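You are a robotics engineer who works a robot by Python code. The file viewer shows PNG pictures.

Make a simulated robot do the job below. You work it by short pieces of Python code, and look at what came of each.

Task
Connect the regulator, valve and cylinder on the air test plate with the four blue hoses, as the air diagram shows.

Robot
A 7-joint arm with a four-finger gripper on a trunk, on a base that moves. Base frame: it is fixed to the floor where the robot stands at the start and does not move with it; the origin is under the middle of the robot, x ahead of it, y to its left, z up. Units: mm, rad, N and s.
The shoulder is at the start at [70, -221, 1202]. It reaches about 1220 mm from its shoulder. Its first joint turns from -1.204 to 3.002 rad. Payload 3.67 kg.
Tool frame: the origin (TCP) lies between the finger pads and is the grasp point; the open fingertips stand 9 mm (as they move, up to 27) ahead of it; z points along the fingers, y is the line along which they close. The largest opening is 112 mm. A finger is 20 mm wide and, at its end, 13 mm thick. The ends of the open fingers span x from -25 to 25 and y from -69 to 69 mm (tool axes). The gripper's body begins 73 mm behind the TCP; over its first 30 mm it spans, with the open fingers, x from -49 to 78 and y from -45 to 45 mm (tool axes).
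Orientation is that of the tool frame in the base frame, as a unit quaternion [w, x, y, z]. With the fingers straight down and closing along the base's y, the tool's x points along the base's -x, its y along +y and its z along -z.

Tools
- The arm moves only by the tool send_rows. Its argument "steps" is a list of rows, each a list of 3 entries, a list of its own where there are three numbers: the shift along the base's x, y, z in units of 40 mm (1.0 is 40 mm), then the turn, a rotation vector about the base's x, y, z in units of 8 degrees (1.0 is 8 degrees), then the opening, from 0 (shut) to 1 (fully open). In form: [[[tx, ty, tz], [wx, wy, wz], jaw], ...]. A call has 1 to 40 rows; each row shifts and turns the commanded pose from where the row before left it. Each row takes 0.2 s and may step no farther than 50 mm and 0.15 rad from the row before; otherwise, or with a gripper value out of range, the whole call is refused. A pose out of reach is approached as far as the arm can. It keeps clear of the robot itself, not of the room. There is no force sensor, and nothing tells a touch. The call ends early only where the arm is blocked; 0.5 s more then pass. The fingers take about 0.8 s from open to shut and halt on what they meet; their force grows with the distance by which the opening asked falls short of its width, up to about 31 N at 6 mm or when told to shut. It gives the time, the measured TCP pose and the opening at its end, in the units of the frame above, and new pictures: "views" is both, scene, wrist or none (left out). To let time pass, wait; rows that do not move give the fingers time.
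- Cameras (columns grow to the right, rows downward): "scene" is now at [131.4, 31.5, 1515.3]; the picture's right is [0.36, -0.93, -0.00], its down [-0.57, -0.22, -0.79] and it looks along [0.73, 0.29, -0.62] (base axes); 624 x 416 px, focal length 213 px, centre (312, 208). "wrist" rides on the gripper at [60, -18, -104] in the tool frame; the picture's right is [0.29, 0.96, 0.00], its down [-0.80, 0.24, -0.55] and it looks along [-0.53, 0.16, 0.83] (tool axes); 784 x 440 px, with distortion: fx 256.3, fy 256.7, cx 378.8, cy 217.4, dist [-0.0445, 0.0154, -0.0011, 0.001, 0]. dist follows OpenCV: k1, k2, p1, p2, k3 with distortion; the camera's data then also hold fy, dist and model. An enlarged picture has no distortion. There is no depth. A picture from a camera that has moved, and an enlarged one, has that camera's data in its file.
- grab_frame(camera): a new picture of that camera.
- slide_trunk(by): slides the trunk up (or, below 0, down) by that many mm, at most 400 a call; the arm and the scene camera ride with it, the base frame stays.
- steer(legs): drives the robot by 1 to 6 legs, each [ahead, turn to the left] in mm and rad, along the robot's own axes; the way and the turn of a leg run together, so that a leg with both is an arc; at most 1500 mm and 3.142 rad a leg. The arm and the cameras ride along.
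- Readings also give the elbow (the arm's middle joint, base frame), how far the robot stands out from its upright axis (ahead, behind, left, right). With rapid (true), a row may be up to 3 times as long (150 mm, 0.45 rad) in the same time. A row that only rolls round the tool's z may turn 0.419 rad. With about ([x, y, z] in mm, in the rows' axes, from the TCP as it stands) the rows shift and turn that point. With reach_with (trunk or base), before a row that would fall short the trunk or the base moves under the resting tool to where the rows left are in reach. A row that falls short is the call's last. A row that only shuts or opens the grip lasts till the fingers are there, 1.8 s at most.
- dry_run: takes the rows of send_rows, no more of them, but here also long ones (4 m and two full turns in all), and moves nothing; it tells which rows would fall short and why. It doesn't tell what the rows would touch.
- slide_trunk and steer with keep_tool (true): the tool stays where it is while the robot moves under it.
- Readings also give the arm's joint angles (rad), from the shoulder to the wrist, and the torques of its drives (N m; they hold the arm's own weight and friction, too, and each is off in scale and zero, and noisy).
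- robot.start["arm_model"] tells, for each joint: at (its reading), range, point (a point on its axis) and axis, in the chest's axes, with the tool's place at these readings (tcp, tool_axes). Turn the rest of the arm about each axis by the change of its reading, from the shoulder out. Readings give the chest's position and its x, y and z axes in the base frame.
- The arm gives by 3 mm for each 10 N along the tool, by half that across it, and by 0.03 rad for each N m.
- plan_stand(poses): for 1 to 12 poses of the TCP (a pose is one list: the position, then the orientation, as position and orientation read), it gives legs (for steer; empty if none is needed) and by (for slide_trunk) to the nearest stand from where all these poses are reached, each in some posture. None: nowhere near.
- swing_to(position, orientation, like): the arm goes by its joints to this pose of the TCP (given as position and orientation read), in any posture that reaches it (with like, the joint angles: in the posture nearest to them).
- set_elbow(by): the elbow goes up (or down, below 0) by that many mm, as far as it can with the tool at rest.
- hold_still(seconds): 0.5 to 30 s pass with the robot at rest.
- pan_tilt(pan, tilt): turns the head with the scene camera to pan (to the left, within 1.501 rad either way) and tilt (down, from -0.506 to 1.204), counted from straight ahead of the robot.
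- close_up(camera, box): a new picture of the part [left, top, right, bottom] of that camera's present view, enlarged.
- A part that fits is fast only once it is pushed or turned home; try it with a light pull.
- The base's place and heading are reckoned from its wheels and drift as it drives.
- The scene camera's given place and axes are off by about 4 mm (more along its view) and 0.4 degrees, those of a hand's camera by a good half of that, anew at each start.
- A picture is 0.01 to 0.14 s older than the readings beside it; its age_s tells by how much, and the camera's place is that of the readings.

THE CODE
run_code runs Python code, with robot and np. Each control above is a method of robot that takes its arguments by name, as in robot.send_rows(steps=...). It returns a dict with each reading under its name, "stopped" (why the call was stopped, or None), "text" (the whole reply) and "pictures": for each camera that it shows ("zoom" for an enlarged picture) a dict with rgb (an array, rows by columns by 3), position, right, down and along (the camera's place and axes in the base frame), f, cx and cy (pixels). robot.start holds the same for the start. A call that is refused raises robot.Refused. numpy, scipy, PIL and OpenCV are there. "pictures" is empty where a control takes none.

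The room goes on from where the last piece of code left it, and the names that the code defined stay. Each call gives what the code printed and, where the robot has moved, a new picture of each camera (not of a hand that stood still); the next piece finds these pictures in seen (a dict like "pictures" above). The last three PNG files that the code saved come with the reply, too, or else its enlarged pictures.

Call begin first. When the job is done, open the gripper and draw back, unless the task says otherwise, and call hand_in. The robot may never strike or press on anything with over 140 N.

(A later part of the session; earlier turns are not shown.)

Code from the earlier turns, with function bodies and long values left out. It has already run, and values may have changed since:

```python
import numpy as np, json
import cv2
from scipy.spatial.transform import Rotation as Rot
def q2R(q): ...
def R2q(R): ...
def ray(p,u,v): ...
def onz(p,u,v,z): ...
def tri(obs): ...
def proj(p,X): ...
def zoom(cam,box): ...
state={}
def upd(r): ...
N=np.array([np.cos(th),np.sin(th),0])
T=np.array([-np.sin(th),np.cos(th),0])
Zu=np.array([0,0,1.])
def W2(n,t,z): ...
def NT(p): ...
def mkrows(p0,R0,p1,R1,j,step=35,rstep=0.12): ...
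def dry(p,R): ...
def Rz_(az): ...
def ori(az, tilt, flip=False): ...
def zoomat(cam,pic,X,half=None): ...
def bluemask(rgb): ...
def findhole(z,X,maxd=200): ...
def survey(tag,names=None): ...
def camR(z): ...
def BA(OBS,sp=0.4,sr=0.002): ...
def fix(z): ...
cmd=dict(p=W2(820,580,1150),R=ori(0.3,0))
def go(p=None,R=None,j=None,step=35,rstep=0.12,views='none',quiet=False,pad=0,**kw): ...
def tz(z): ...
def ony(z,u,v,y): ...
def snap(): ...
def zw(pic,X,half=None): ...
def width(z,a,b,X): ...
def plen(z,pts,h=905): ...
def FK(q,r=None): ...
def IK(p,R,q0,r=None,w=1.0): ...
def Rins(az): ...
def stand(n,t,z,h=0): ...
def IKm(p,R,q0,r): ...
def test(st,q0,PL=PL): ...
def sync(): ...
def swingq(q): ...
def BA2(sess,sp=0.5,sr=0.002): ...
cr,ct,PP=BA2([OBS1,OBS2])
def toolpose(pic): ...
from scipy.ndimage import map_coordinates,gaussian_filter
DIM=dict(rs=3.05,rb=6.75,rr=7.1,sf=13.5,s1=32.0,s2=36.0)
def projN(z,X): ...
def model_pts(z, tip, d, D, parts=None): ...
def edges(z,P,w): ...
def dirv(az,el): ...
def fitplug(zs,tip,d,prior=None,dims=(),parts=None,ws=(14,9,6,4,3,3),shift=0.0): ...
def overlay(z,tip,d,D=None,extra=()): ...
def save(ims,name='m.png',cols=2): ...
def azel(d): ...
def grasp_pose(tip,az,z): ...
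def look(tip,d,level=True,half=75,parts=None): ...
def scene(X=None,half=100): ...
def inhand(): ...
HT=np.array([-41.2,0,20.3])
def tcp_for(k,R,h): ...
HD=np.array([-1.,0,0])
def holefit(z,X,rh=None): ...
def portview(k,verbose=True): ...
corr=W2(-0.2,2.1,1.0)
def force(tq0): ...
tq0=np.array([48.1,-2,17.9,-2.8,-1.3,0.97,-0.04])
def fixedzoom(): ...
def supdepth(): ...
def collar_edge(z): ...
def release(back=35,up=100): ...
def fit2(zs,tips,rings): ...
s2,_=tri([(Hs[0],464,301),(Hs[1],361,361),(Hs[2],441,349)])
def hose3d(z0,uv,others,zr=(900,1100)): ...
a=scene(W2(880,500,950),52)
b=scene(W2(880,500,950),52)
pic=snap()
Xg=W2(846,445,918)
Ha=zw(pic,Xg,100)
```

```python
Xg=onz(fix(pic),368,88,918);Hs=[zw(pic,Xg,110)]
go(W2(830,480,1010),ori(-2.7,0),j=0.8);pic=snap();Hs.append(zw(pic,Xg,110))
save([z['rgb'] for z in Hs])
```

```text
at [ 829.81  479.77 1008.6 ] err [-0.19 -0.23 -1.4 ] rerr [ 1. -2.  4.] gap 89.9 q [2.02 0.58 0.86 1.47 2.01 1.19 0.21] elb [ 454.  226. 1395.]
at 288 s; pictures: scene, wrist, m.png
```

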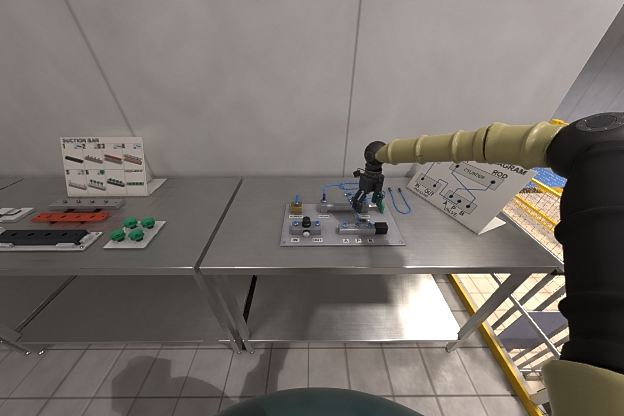

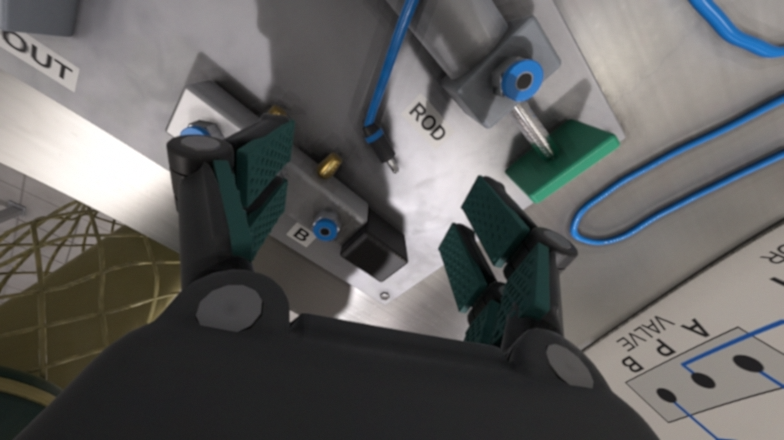

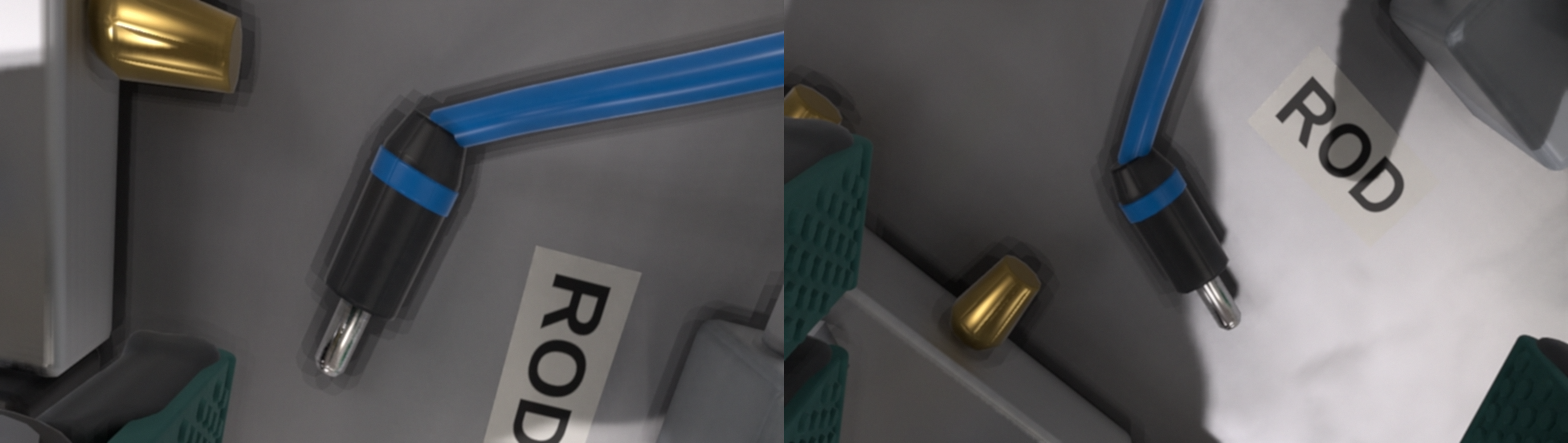

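```python
tip,d=fit2(Hs,[(328,368),(447,322)],[(412,186),(370,198)])
HP=[hose3d(Hs[0],uv,Hs[1:],(912,980))[0] for uv in [(480,120),(560,103),(640,87),(720,73)]]
tail=tip-43*d;print(NT(tail))
for X in HP:print(NT(X))
for az in(-2.0,-2.2,-2.35,-2.5):
    R=ori(az,0);p=tail-2*R[:,0];print(az,[(R.T@(X-p))[:2] for X in [tip,tip-13.5*d,HP[1],HP[2],HP[3],s2,s2-17*N]],NT(p+R@[-25,-25,0]))
```

```text
[0.71, 0.71] [0.59, 0.59]
tip [827.42 454.38 916.25] [-1.85 -0.02] ring z 916.8424797875525
[839.42 495.66 917.  ]
[846.02 497.39 912.  ]
[858.12 502.47 912.5 ]
[868.18 506.87 922.5 ]
[870.43 508.66 957.  ]
-2.0 [array([-40.53,   6.27]), array([-27.18,   4.3 ]), array([15.97, 14.17]), array([24.16, 21.49]), array([26.72, 22.79]), array([ -9.69, -31.36]), array([-16.77, -46.81])] [805.45 481.51 917.  ]
-2.2 [array([-38.44,  14.59]), array([-25.74,  10.01]), array([18.51, 11.11]), array([27.99, 16.65]), array([30.76, 17.42]), array([-15.69, -28.41]), array([-25.69, -42.15])] [803.32 488.54 917.  ]
-2.35 [array([-35.81,  20.47]), array([-23.94,  14.05]), array([19.99,  8.52]), array([30.19, 12.58]), array([33.04, 12.93]), array([-19.73, -25.45]), array([-31.68, -37.54])] [802.66 494.02 917.  ]
-2.5 [array([-32.32,  25.89]), array([-21.55,  17.76]), array([21.06,  5.73]), array([31.75,  8.23]), array([34.62,  8.14]), array([-23.29, -21.91]), array([-36.91, -32.09])] [802.83 499.53 917.  ]
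at 288 s; pictures: m.png
```

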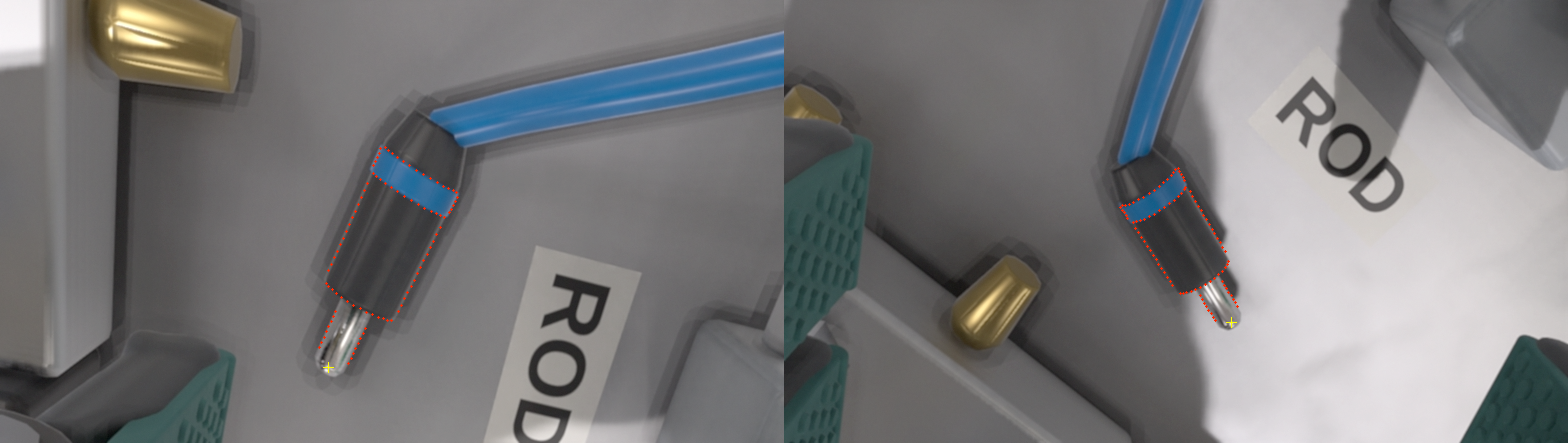

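```python
def score(z,tip,d,parts=None):
    s=[]
    for _,P in model_pts(z,tip,d,DIM,parts):
        Q,n_,w=edges(z,P,1.5);t_=np.gradient(P,axis=0)
        G=0
        for g in z['g']:G=G+(map_coordinates(g,[(Q+n_)[:,1]-.5,(Q+n_)[:,0]-.5],order=1,mode='nearest')-map_coordinates(g,[(Q-n_)[:,1]-.5,(Q-n_)[:,0]-.5],order=1,mode='nearest'))**2
        s+=list(np.sqrt(np.sqrt(G)))
    return np.mean(s)
def look(tip,d,level=True,half=75,parts=None,zs=0.7,rng=4):
    pic=snap();z=zw(pic,tip-20*d,half);tp,tR=toolpose(pic)
    pr=(lambda t2,d2:np.array([d2[2]/0.004,(t2[2]-tip[2])/zs])) if level else None
    e=np.cross(Zu,d);c=[tip+a*d+b*e for a in np.arange(-rng,rng+.1,.5) for b in np.arange(-rng,rng+.1,.5)]
    t0=max(c,key=lambda t_:score(z,t_,d,parts or('r1','r2','ring','front')))
    t2,d2,_,_=fitplug([z],t0,d,prior=pr,parts=parts,ws=(7,5,4,3,3))
    print('tool-cmd',NT(tp-cmd['p']),'tip',NT(t2),np.round(azel(d2),3),'| in tool',tR.T@(t2-tp),np.round(tR.T@d2,3))
    return z,t2,d2,tp,tR
d=dirv(azel(d)[0],0);tip[2]=917.0
R=ori(-2.2,0);pg=tail-2*R[:,0]+6.5*R[:,1];ims=[]
off=W2(-0.5,1.5,1.0)
pg[2]=985;go(pg+off,R,j=0.3)
for zz in(958,):
    pg[2]=zz;go(pg+off,R,step=8);z,t2,d2,tp,tR=look(tip,d);ims.append(overlay(z,t2,d2))
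save(ims)
```

```text
at [843.1  491.52 982.8 ] err [ 0.1 -0.2 -3.2] rerr [-4.  2.  8.] gap 33.2 q [ 1.94  0.56  0.92  1.42  1.97  1.21 -0.28] elb [ 467.  237. 1368.]
at [842.87 490.65 955.4 ] err [-0.13 -1.06 -3.6 ] rerr [-4.  2.  6.] gap 33.2 q [ 1.92  0.56  0.91  1.42  1.95  1.18 -0.27] elb [ 472.  241. 1351.]
tool-cmd [-0.12 -3.   -0.99] tip [825.96 453.37 917.22] [-1.85 -0.  ] | in tool [-38.33   6.84  41.03] [-0.94  0.34  0.01]
at 291 s; pictures: scene, wrist, m.png
```

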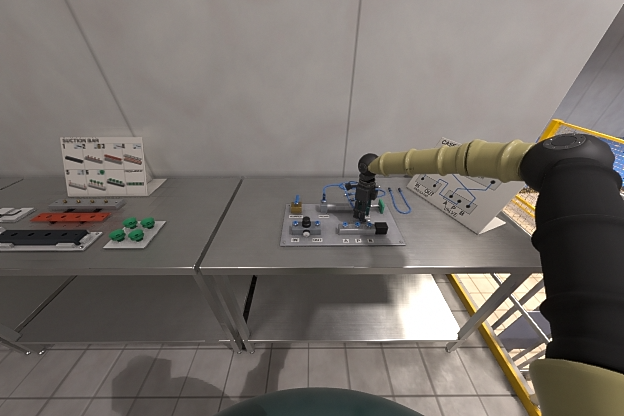

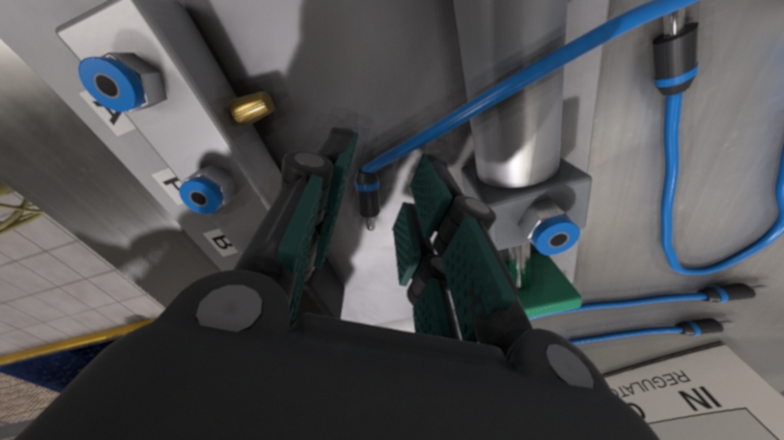

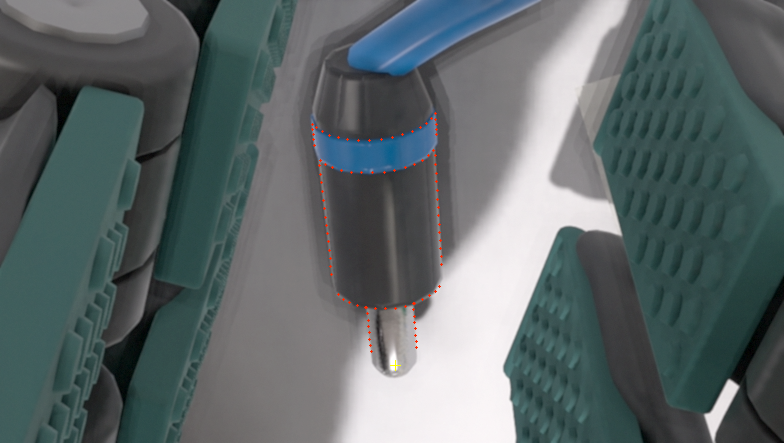

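```python
ims=[]
go(cmd['p']-14*Zu,step=5);z,t2,d2,tp,tR=look(tip,d);ims.append(overlay(z,t2,d2))
dz=(tR.T@(t2-tp))[2]-20.8;print(dz)
go(cmd['p']-min(max(dz,5),7.5)*Zu,step=3);z,t2,d2,tp,tR=look(tip,d);ims.append(overlay(z,t2,d2))
for j in(0.25,0.2,0.15):go(j=j,pad=1,quiet=True)
z,pic=inhand();ims.append(overlay(tz(z),HT,HD));save(ims)
```

```text
at [841.87 490.55 944.4 ] err [-1.13 -1.17 -0.6 ] rerr [-4.  2.  6.] gap 33.2 q [ 1.9   0.56  0.9   1.42  1.95  1.16 -0.27] elb [ 475.  241. 1348.]
tool-cmd [-0.44 -2.67 -0.93] tip [826.57 454.67 916.78] [-1.85 -0.01] | in tool [-37.1    7.03  27.49] [-0.94  0.34  0.01]
6.693858817923964
at [843.41 490.97 935.9 ] err [ 0.42 -0.75 -2.41] rerr [-4.  2.  6.] gap 33.2 q [ 1.89  0.56  0.9   1.42  1.94  1.15 -0.27] elb [ 476.  238. 1347.]
tool-cmd [ 0.03 -1.53 -1.45] tip [826.01 455.21 916.57] [-1.85 -0.01] | in tool [-38.25   6.57  20.44] [-0.94  0.34  0.01]
at 297 s; pictures: scene, wrist, m.png
```

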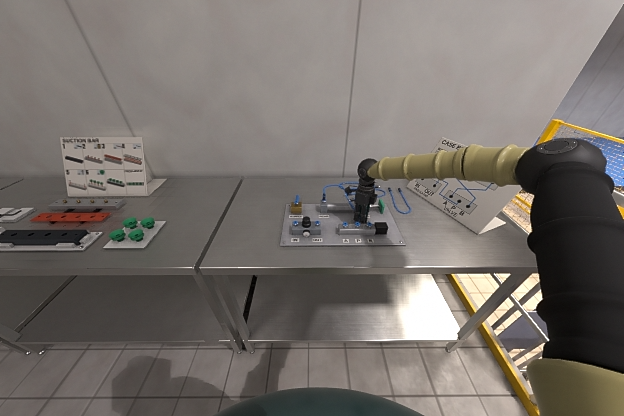

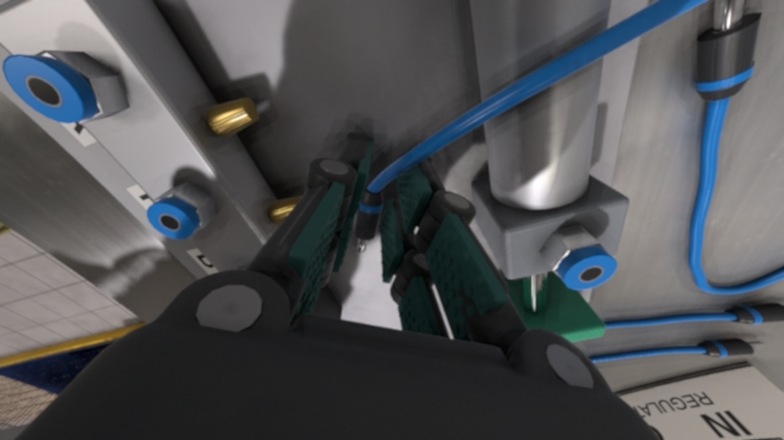

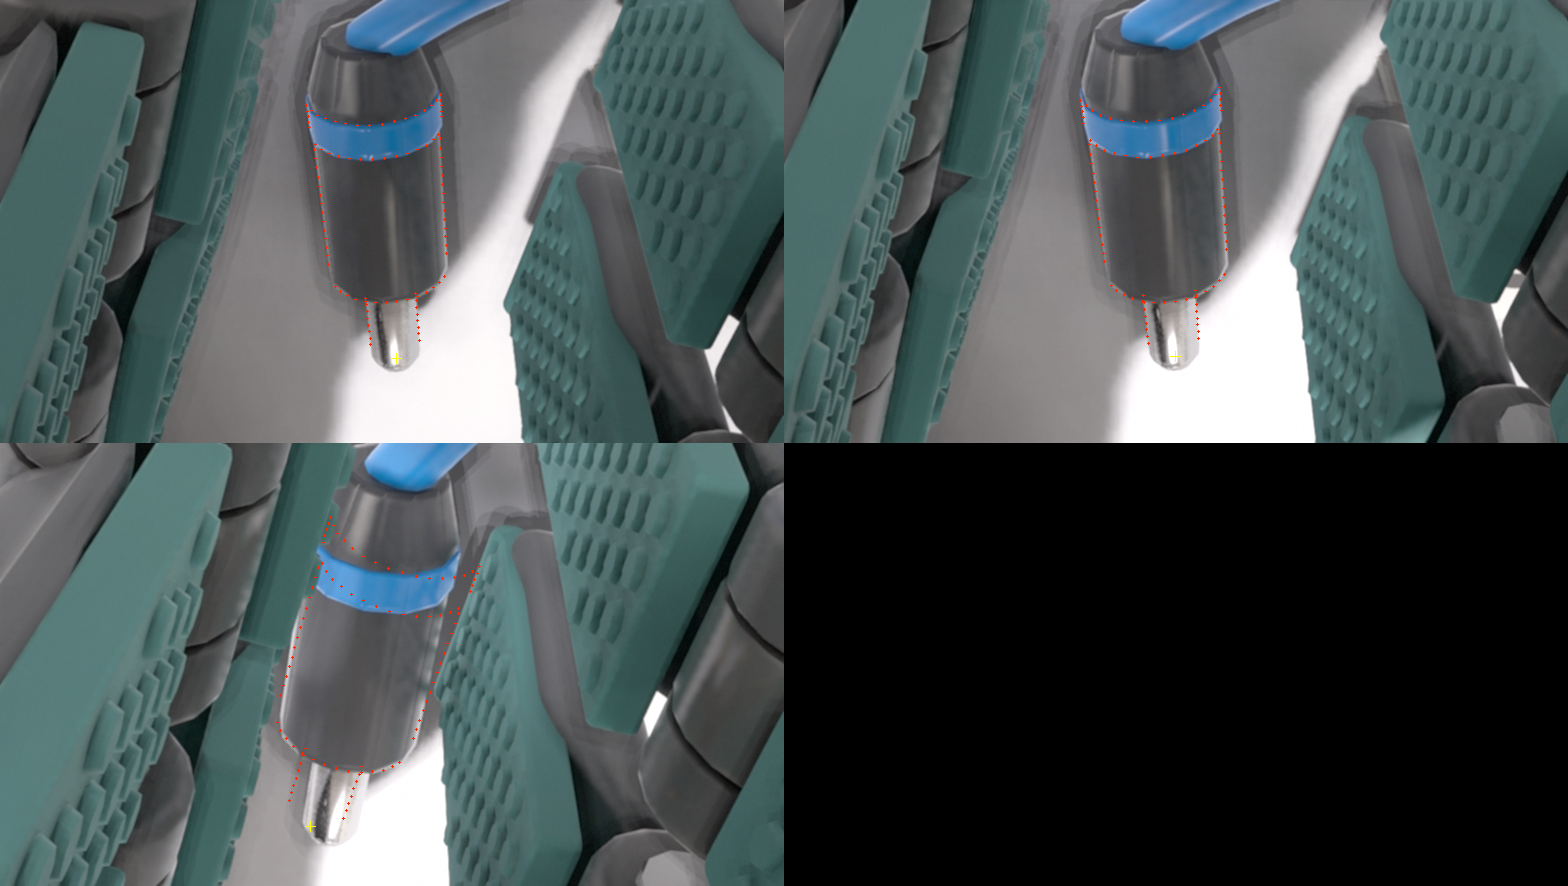

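```python
go(j=0.0,pad=3);go(cmd['p']+25*Zu,step=6)
def fit_inhand(zprior=20.4,zs=0.5,ps=0.02):
    global HT,HD
    z,pic=inhand();zt=tz(z);d0=np.array([-1.,0,0])
    mp=model_pts
    def mp2(z,tip,d,D,parts=None):
        out=[]
        for nm,P in mp(z,tip,d,D):
            if nm in('r1','r2','front'):
                if P[0,0]>P[-1,0]:P=P[::-1]
                out.append((nm,P[4:] if nm!='front' else P[3:12]))
            elif nm.startswith('stem'):out.append((nm,P))
        return out
    globals()['model_pts']=mp2
    try:
        t0=max([np.array([x,y,zprior]) for x in np.arange(-47,-36,.4) for y in(-.5,0,.5)],key=lambda t_:score(zt,t_,d0))
        t2,d2,_,_=fitplug([zt],t0,d0,prior=lambda t2,d2:np.array([((t2-25*d2)[2]-zprior)/zs,d2[2]/ps,d2[1]/0.01,(t2-25*d2)[1]/0.3]),ws=(6,4,3,3))
    finally: globals()['model_pts']=mp
    HT,HD=t2,d2;print('gap',state['gap'],'HT',HT,'HD',np.round(HD,3).tolist());return overlay(zt,t2,d2)
im=fit_inhand();save([im,scene(W2(880,540,980),70)['rgb']])
```

```text
at [842.67 491.12 936.3 ] err [-0.33 -0.6  -2.01] rerr [-1.  2.  6.] gap 14.1 q [ 1.89  0.56  0.9   1.42  1.94  1.15 -0.27] elb [ 474.  242. 1342.]
at [842.1 490.9 962.3] err [-0.9  -0.82 -1.01] rerr [-1.  2.  6.] gap 14.1 q [ 1.92  0.56  0.91  1.42  1.96  1.18 -0.27] elb [ 470.  238. 1358.]
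gap 14.1 HT [-45.49  -0.53  21.49] HD [-0.999, -0.006, 0.031]
at 300 s; pictures: scene, wrist, m.png
```

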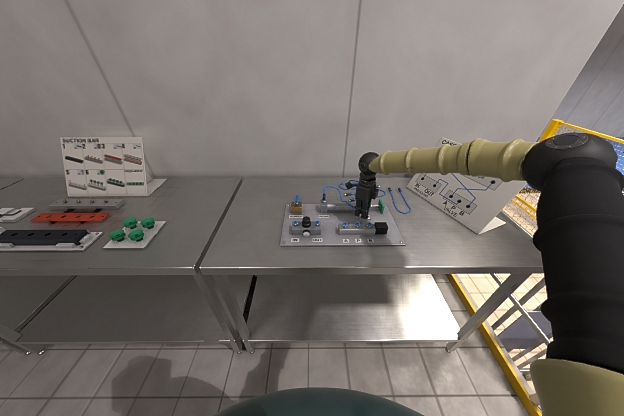

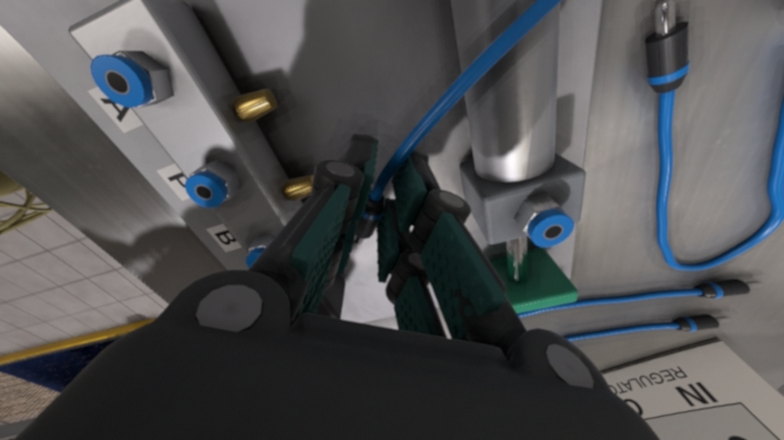

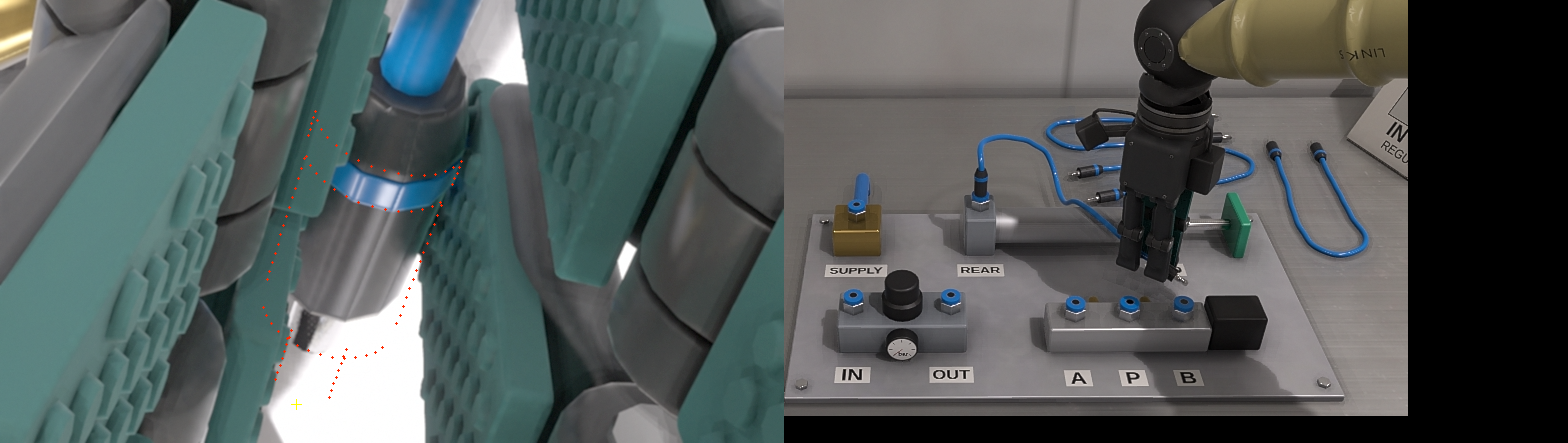

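```python
mp0=model_pts
def mp2(z,tip,d,D,parts=None):
    out=[]
    for nm,P in mp0(z,tip,d,D):
        if nm in('r1','r2','front'):
            if P[0,0]>P[-1,0]:P=P[::-1]
            out.append((nm,P[4:] if nm!='front' else P[3:12]))
        elif nm.startswith('stem'):out.append((nm,P))
    return out
def fit_inhand(zprior=20.4,zs=0.5,ps=0.02,pitches=(0,),zz=(0,)):
    global HT,HD,model_pts
    z,pic=inhand();zt=tz(z);model_pts=mp2
    try:
        c=[]
        for b in pitches:
            d0=np.array([-np.cos(b),0,np.sin(b)])
            c+=[(np.array([x,0,zprior+dz])+34*d0,d0) for x in np.arange(-15,-2,.5) for dz in zz]
        t0,d0=max(c,key=lambda a:score(zt,*a))
        t2,d2,_,_=fitplug([zt],t0,d0,prior=lambda t2,d2:np.array([((t2-25*d2)[2]-zprior)/zs,d2[2]/ps,d2[1]/0.01,(t2-25*d2)[1]/0.3]),ws=(6,4,3,3))
    finally: model_pts=mp0
    HT,HD=t2,d2;print('gap',state['gap'],'HT',HT,'HD',np.round(HD,3).tolist(),'ring',HT-34*HD);return overlay(zt,t2,d2)
im=fit_inhand(zs=3,ps=1,pitches=np.arange(0,0.7,0.05))
go(W2(835,520,1010),ori(-1.75,0),step=10,rstep=0.08);pic=snap();tp,tR=toolpose(pic)
b=scene(tp+tR@[-15,0,15],52);bb=cv2.resize(b['rgb'][108:308,162:462],None,fx=2.2,fy=2.2,interpolation=cv2.INTER_CUBIC)
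im2=fit_inhand(zs=3,ps=1,pitches=np.arange(0,0.7,0.05))
save([im,im2,bb])
```

```text
gap 14.1 HT [-42.38  -0.33  30.04] HD [-0.954, 0.004, 0.299] ring [-9.93 -0.47 19.87]
at [ 835.88  519.33 1009.2 ] err [ 0.88 -0.67 -0.8 ] rerr [-3. -0.  7.] gap 14.1 q [ 1.95  0.56  0.98  1.45  1.95  1.25 -0.67] elb [ 468.  242. 1369.]
gap 14.1 HT [-43.13  -0.65  30.84] HD [-0.956, -0.009, 0.294] ring [-10.63  -0.35  20.86]
at 303 s; pictures: scene, wrist, m.png
```

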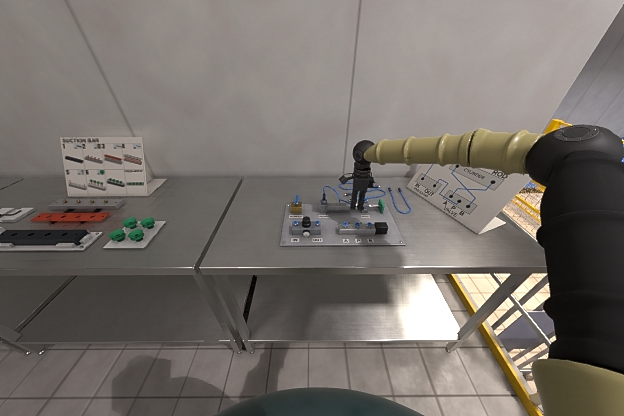

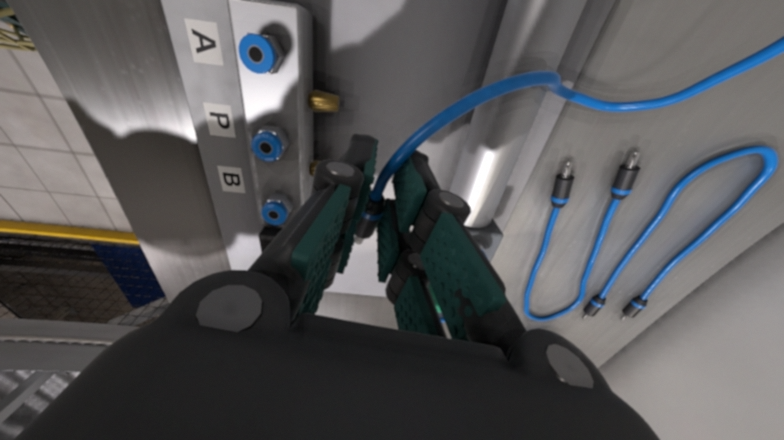

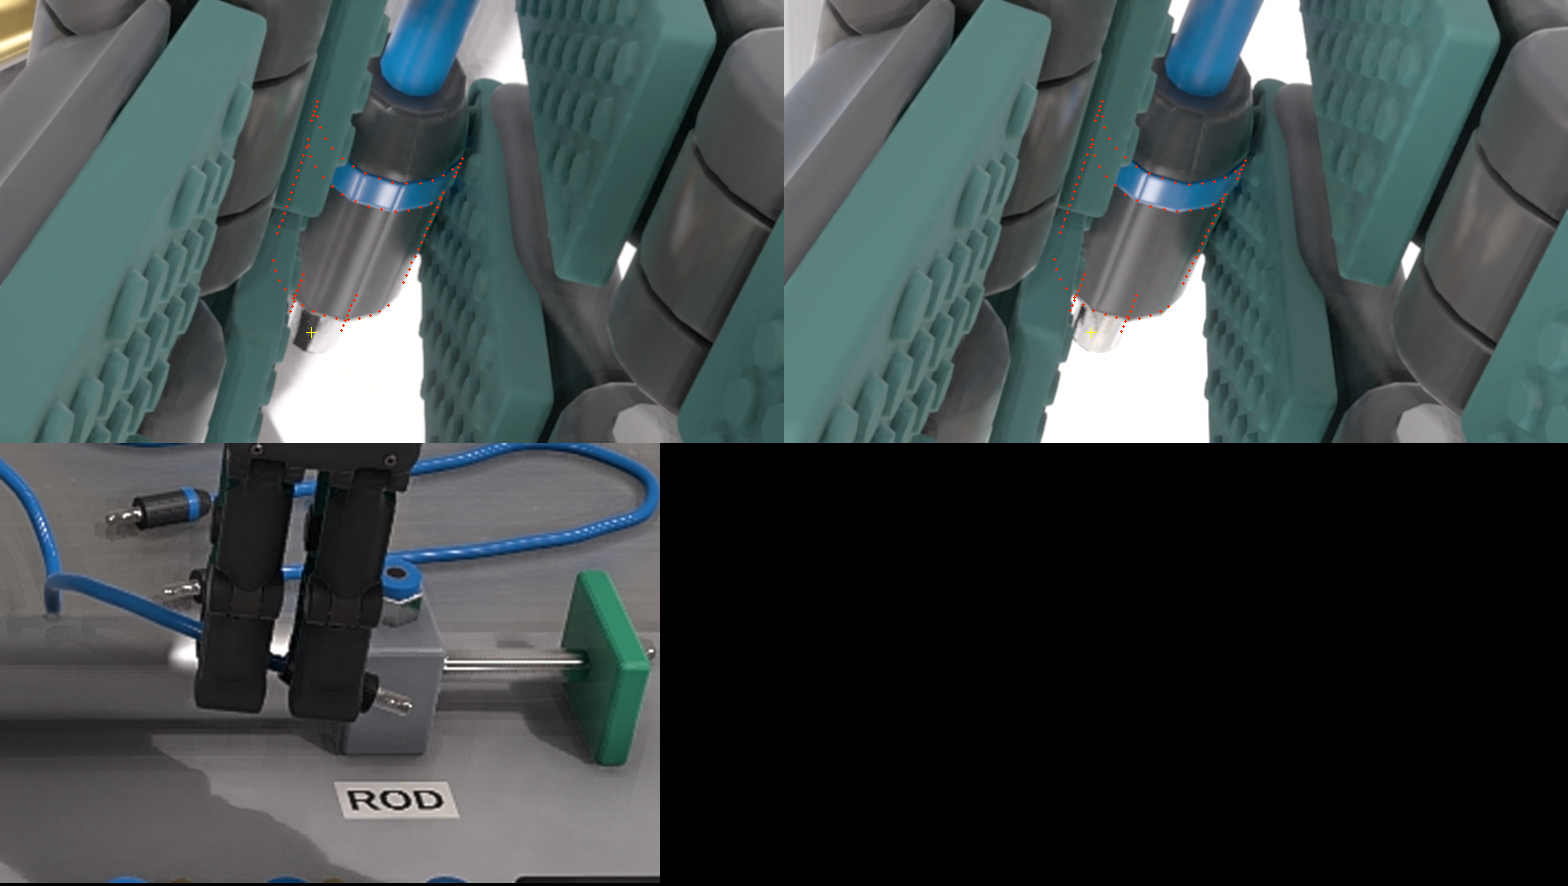

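```python
def side_overlay(b,tp,tR,shift=(0,0),k=4,c=None):
    c=proj(b,tp+tR@[-15,0,15]) if c is None else c;x0,y0=int(c[0]-80),int(c[1]-55)
    im=cv2.resize(b['rgb'][y0:y0+110,x0:x0+160],None,fx=k,fy=k,interpolation=cv2.INTER_CUBIC);im=(255*(im/255.)**0.7).astype(np.uint8)
    f=lambda X:tuple(((proj(b,tp+tR@np.array(X,float))+shift-[x0,y0])*k).astype(int).tolist())
    ys=20*np.sign((b['position']-tp)@tR[:,1])
    for xa,xb in[(-25,-5),(5,25)]:
        for y in(ys,ys*0.35):cv2.polylines(im,[np.array([f([xa,y,0]),f([xa,y,27]),f([xb,y,27]),f([xb,y,0])])],False,(0,255,0),1)
    cv2.line(im,f(HT),f(HT-13.5*HD),(255,0,0),1);cv2.drawMarker(im,f(HT),(255,255,0),cv2.MARKER_CROSS,8,1)
    return im
print(proj(b,PP['ROD']),proj(b,PP['B']),proj(b,PP['A']))
HT=np.array([-42.75,-0.4,30.4]);HD=np.array([-0.955,0,0.297]);HD/=np.linalg.norm(HD)
save([side_overlay(b,tp,tR),b['rgb']])
```

```text
[343.91 166.24] [367.36 312.76] [221.43 312.54]
at 303 s; pictures: m.png
```

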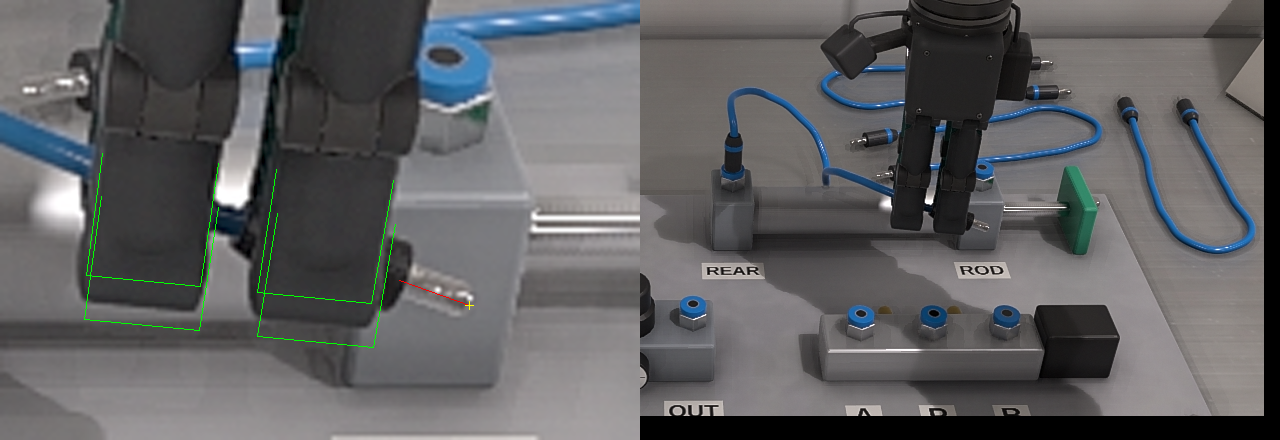

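```python
def Rins2(az):
    R=Rins(az);v=R@HD;ax=np.cross(v,-Zu);a=np.arcsin(np.linalg.norm(ax))
    return (Rot.from_rotvec(ax/np.linalg.norm(ax)*a).as_matrix() if a>1e-6 else np.eye(3))@R
go(W2(810,510,1060),ori(-2.5,-0.2),step=12,rstep=0.08)
R=Rins2(0.15);print(dry(tcp_for('B',R,45),R))
go(tcp_for('B',R,60),R,step=12,rstep=0.07)
im=fit_inhand(zs=3,ps=1,pitches=np.arange(0,0.7,0.05))
save([im,scene(W2(820,540,1000),80)['rgb']])
```

```text
at [ 808.41  508.51 1058.  ] err [-1.59 -1.49 -2.  ] rerr [-2.  0.  5.] gap 14.1 q [2.08 0.68 0.92 1.64 1.93 1.06 0.13] elb [ 417.  189. 1410.]
every row is in reach
at [ 748.53  467.36 1064.4 ] err [-1.35 -2.84 -0.82] rerr [-5.  3. -0.] gap 14.1 q [1.83 1.09 1.06 2.21 0.09 0.9  1.7 ] elb [ 299.   44. 1272.]
gap 14.1 HT [-43.7   -0.67  30.81] HD [-0.961, -0.011, 0.276] ring [-11.02  -0.3   21.43]
at 310 s; pictures: scene, wrist, m.png
```

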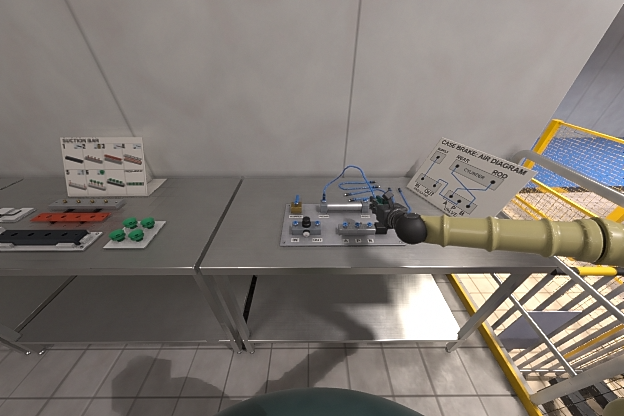

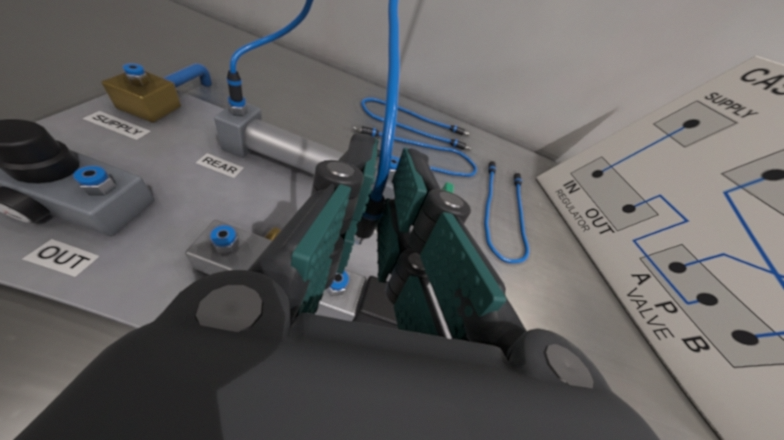

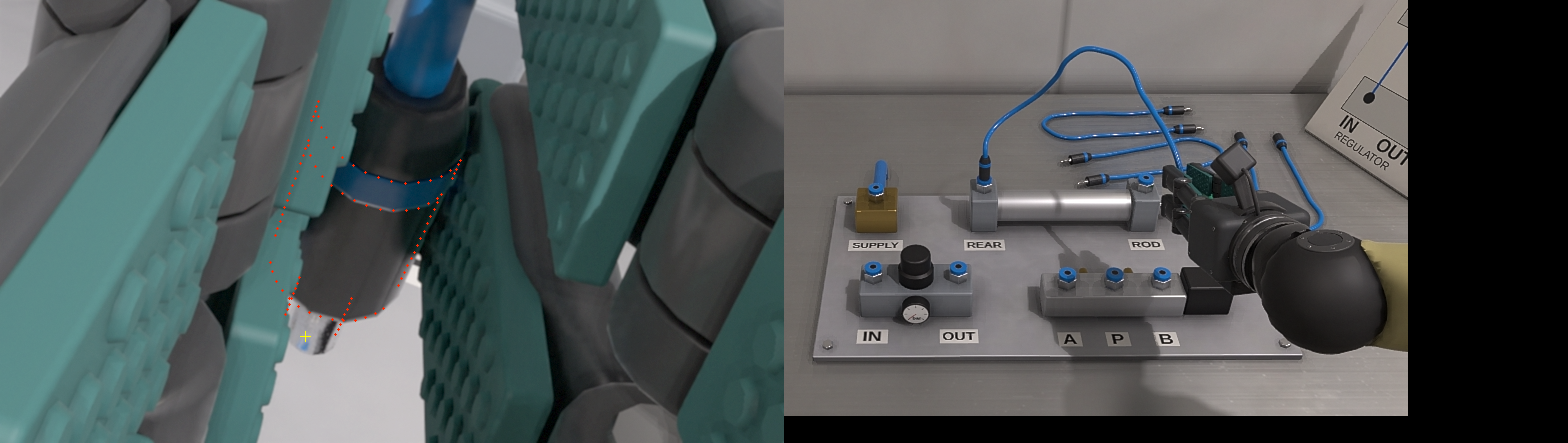

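```python
HT=np.array([-42.9,-0.3,30.4]);HD=np.array([-0.956,0,0.293]);HD/=np.linalg.norm(HD)
def align(k,R,hs=(40,28,18,12,8),corr0=None):
    global corr,tq0
    corr=W2(0,2,1) if corr0 is None else corr0;vs=[];es=[];tq=[]
    for h in hs:
        go(tcp_for(k,R,h)+corr,R,step=6,quiet=True);v=portview(k);vs.append(v);tq.append(state['r']['joint torques'])
        e=v['tipw']-v.get('Y',PP[k])-h*Zu-corr   # true tip minus commanded tip
        es.append((e,(3 if 'Y' in v else 1)*(1.5**len(es))))
        corr=-sum(e*w for e,w in es)/sum(w for e,w in es)
    tq0=np.mean(tq[-2:],0);print('corr',NT(corr));return vs
vs=align('B',R)
save([v['im'] for v in vs[-4:]])
```

```text
B h=40.9 tip-port(reading) [-0.6  -0.31 40.87] tool-cmd [-0.36 -1.94 -0.04] | by picture [-0.52 -0.77 40.92] n=37 tq [34.26 -6.15 17.77  0.45 -1.25  0.25 -0.12]
B h=28.4 tip-port(reading) [ 1.35 -0.45 28.38] tool-cmd [ 1.07 -2.8   0.39] | by picture [ 0.57 -0.66 27.94] n=37 tq [33.87 -5.5  18.2   1.33 -1.26  0.21 -0.02]
B h=18.5 tip-port(reading) [ 0.62 -0.03 18.45] tool-cmd [ 0.59 -2.83  0.4 ] | by picture [ 0.7   0.24 18.5 ] n=44 tq [34.25 -6.57 18.04  1.61 -1.25  0.29  0.09]
B h=11.1 tip-port(reading) [ 0.03 -0.5  11.06] tool-cmd [ 0.43 -3.21 -0.73] | by picture [ 0.34 -0.72 11.26] n=41 tq [34.06 -5.23 17.69  1.51 -1.2   0.3  -0.07]
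B h=7.4 tip-port(reading) [0.3  0.02 7.45] tool-cmd [ 0.85 -2.95 -0.64] | by picture [ 0.04 -0.33  7.28] n=33 tq [33.56 -4.74 18.5   1.43 -1.23  0.18  0.11]
corr [-0.31  3.48  0.46]
at 317 s; pictures: scene, wrist, m.png
```

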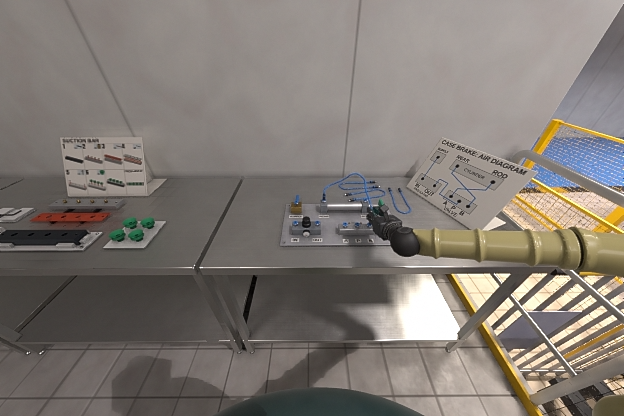

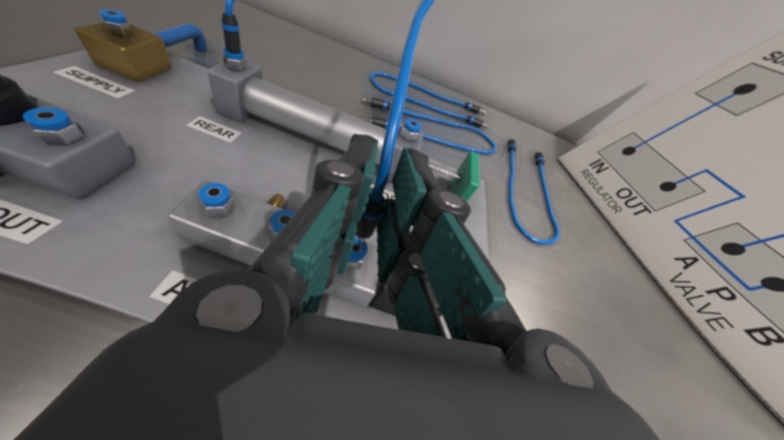

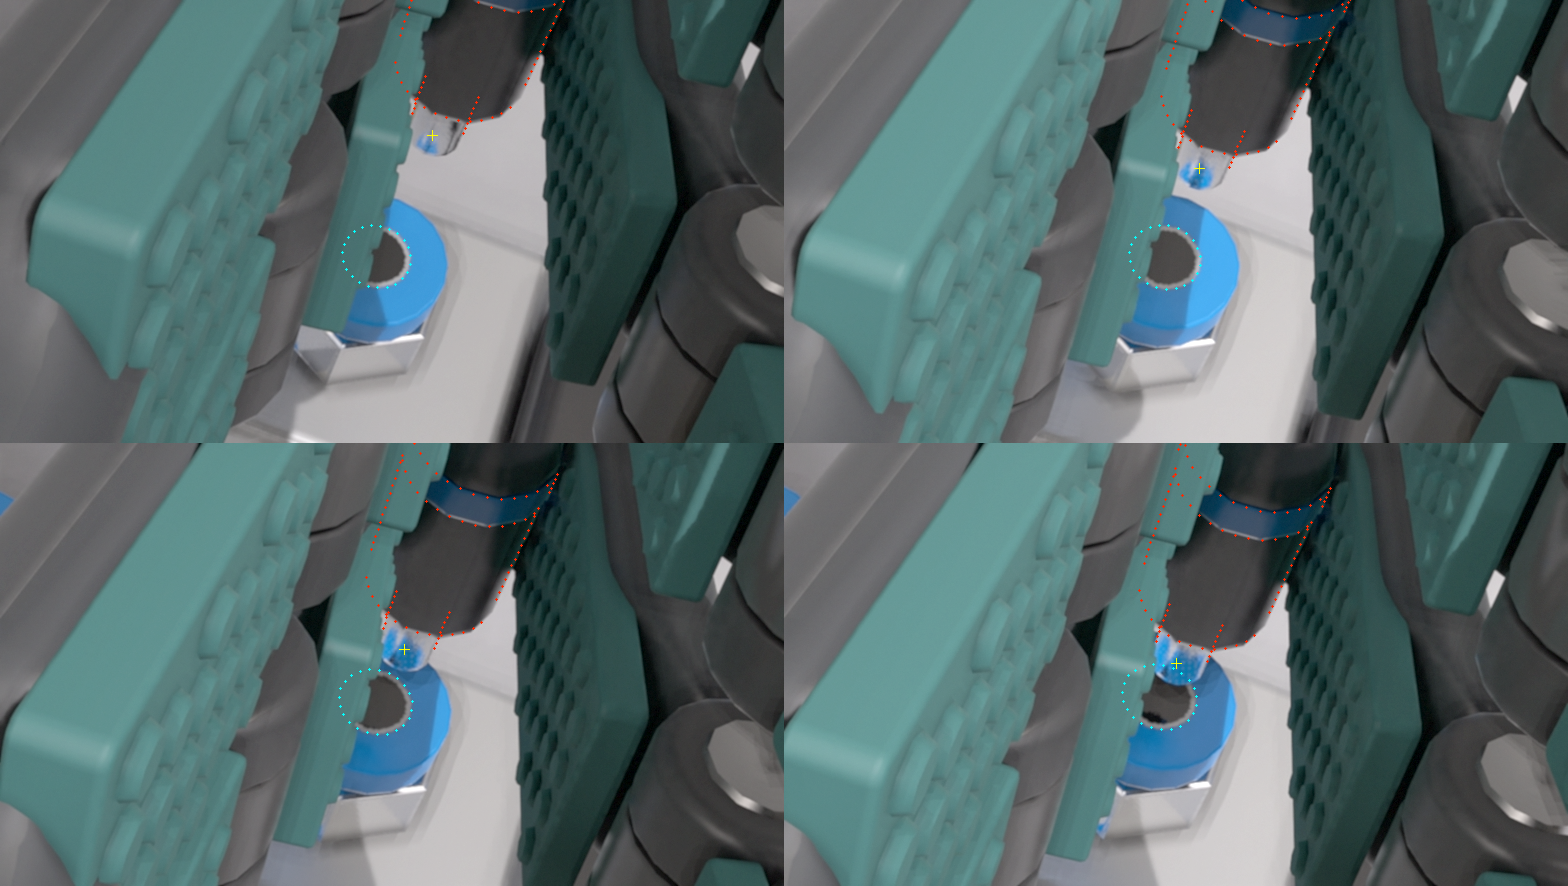

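```python
def push(k,R,hs=(3,-1,-5,-9,-13,-16,-19,-21,-23,-25)):
    vs=[]
    for h in hs:
        go(tcp_for(k,R,h)+corr,R,step=2,quiet=True);v=portview(k,False);F=force(tq0);vs.append(v)
        print(h,'tip-port',NT(v['tipw']-PP[k]),'F',F)
        if (F[2]<-12.5 and v['h']>-5) or F[2]<-19: break
    return vs
corr=corr+0.2*T
vs=push('B',R);save([v['im'] for v in (vs[1],vs[len(vs)//2],vs[-2],vs[-1])])
```

```text
3 tip-port [-0.44  1.1   4.96] F [-1.74 -0.72  1.07]
-1 tip-port [-0.22  1.4  -0.77] F [-0.75 -0.85  0.25]
-5 tip-port [-0.36 -0.54 -3.36] F [-2.38  0.15 -3.56]
-9 tip-port [ 0.04 -0.42 -7.16] F [-0.66  1.11 -3.95]
-13 tip-port [ 0.62  0.2  -8.19] F [-1.27  0.09 -8.94]
-16 tip-port [  0.53   0.01 -11.41] F [-2.36  0.82 -8.15]
-19 tip-port [  0.56  -0.27 -12.77] F [ -1.56   0.88 -11.24]
-21 tip-port [ -0.26  -0.98 -14.37] F [ -2.63   1.22 -15.96]
-23 tip-port [ -0.62  -0.2  -14.2 ] F [ -4.51   1.1  -19.93]
at 327 s; pictures: scene, wrist, m.png
```

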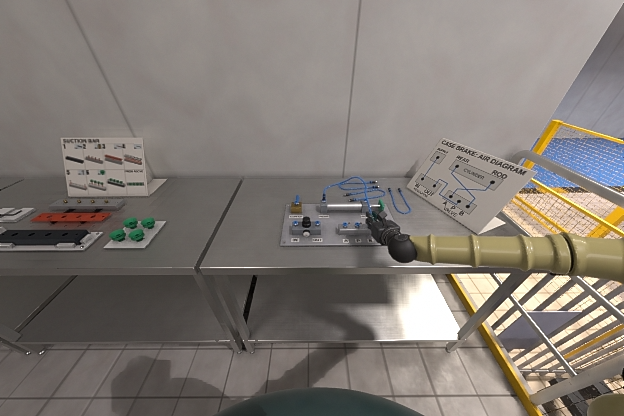

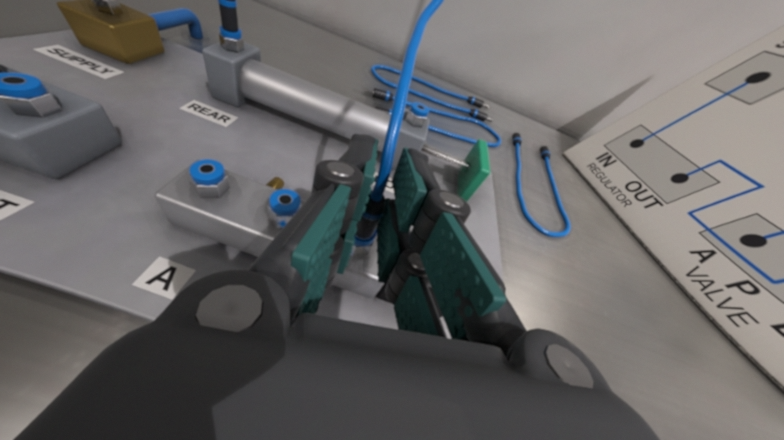

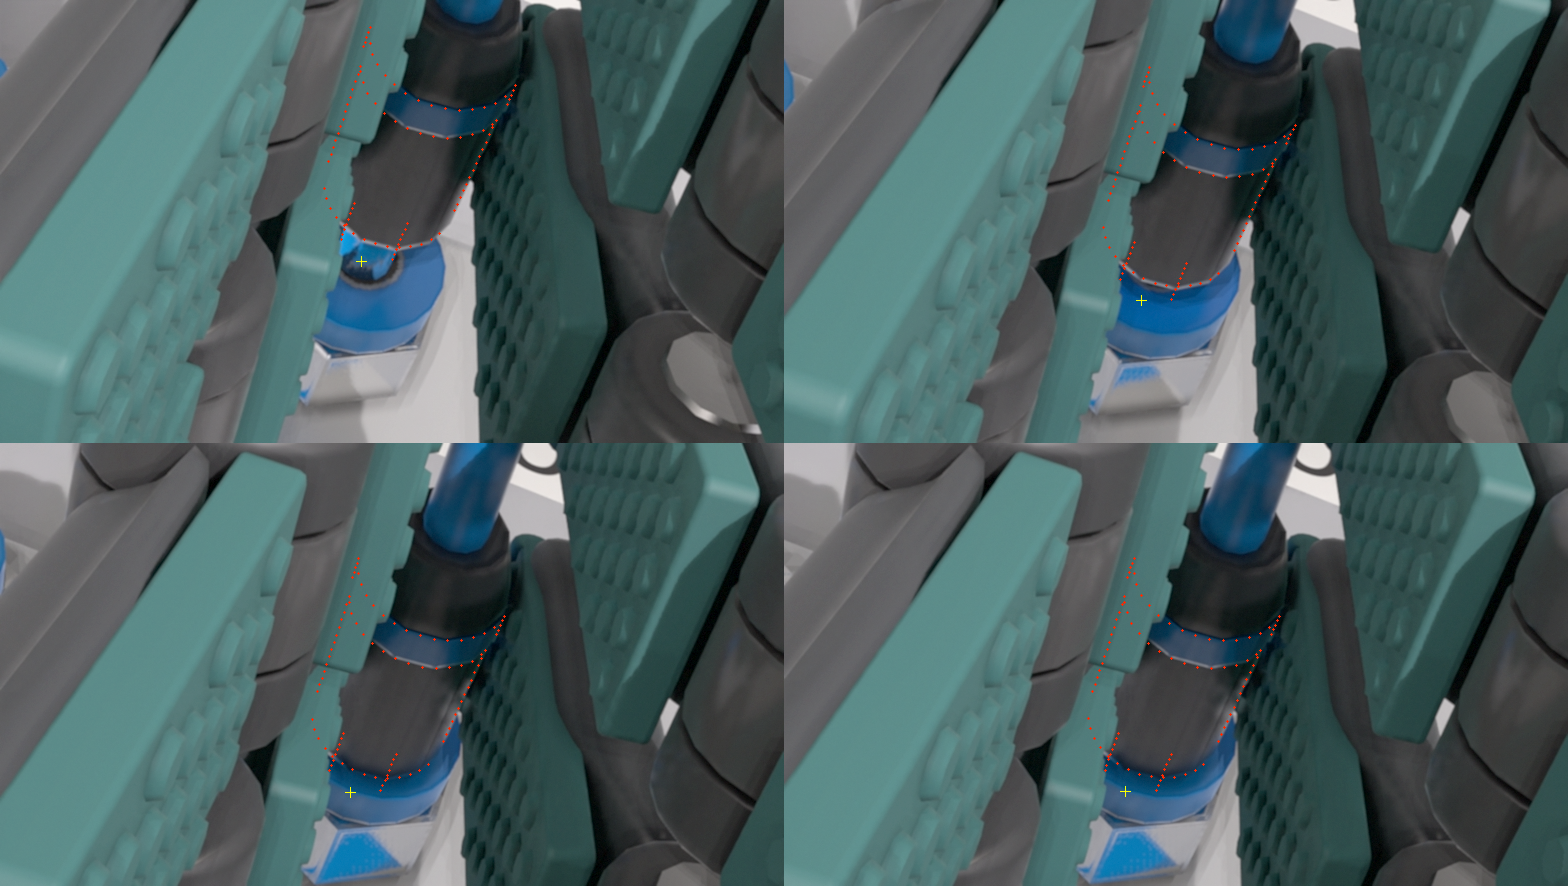

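```python
def tug(k,R,h0=-23):
    ims=[]
    for h in(-14.5,-12.5,-11.5,-10.5):
        go(tcp_for(k,R,h)+corr,R,step=2,quiet=True);z=fixedzoom();F=force(tq0);print('pull',h,F,state['p'][2])
        if h==-14.5:ims.append(z['rgb'])
        if F[2]>3.5:break
    ims.append(z['rgb'])
    for h in(h0,-15):
        go(tcp_for(k,R,h)+corr,R,step=2,quiet=True);z=fixedzoom();print('seat',h,force(tq0),state['p'][2])
    return ims
ims=tug('B',R)
z=release();ims.append(z['rgb']);ims.append(scene(W2(850,560,980),70)['rgb']);save(ims)
```

```text
pull -14.5 [-1.23  0.96 -1.41] 990.1
pull -12.5 [-1.67 -0.26  2.4 ] 990.2
pull -11.5 [-0.59  0.69  6.01] 990.3
seat -23 [ -2.95   3.04 -19.55] 989.8
seat -15 [-1.64  0.89 -2.33] 990.1
at [ 715.35  466.8  1104.8 ] err [-1.2  -2.19 -0.42] rerr [-9.  1. -1.] gap 24.9 q [1.91 1.15 1.06 2.31 0.17 0.94 1.64] elb [ 271.   33. 1286.]
at 339 s; pictures: scene, wrist, m.png
```

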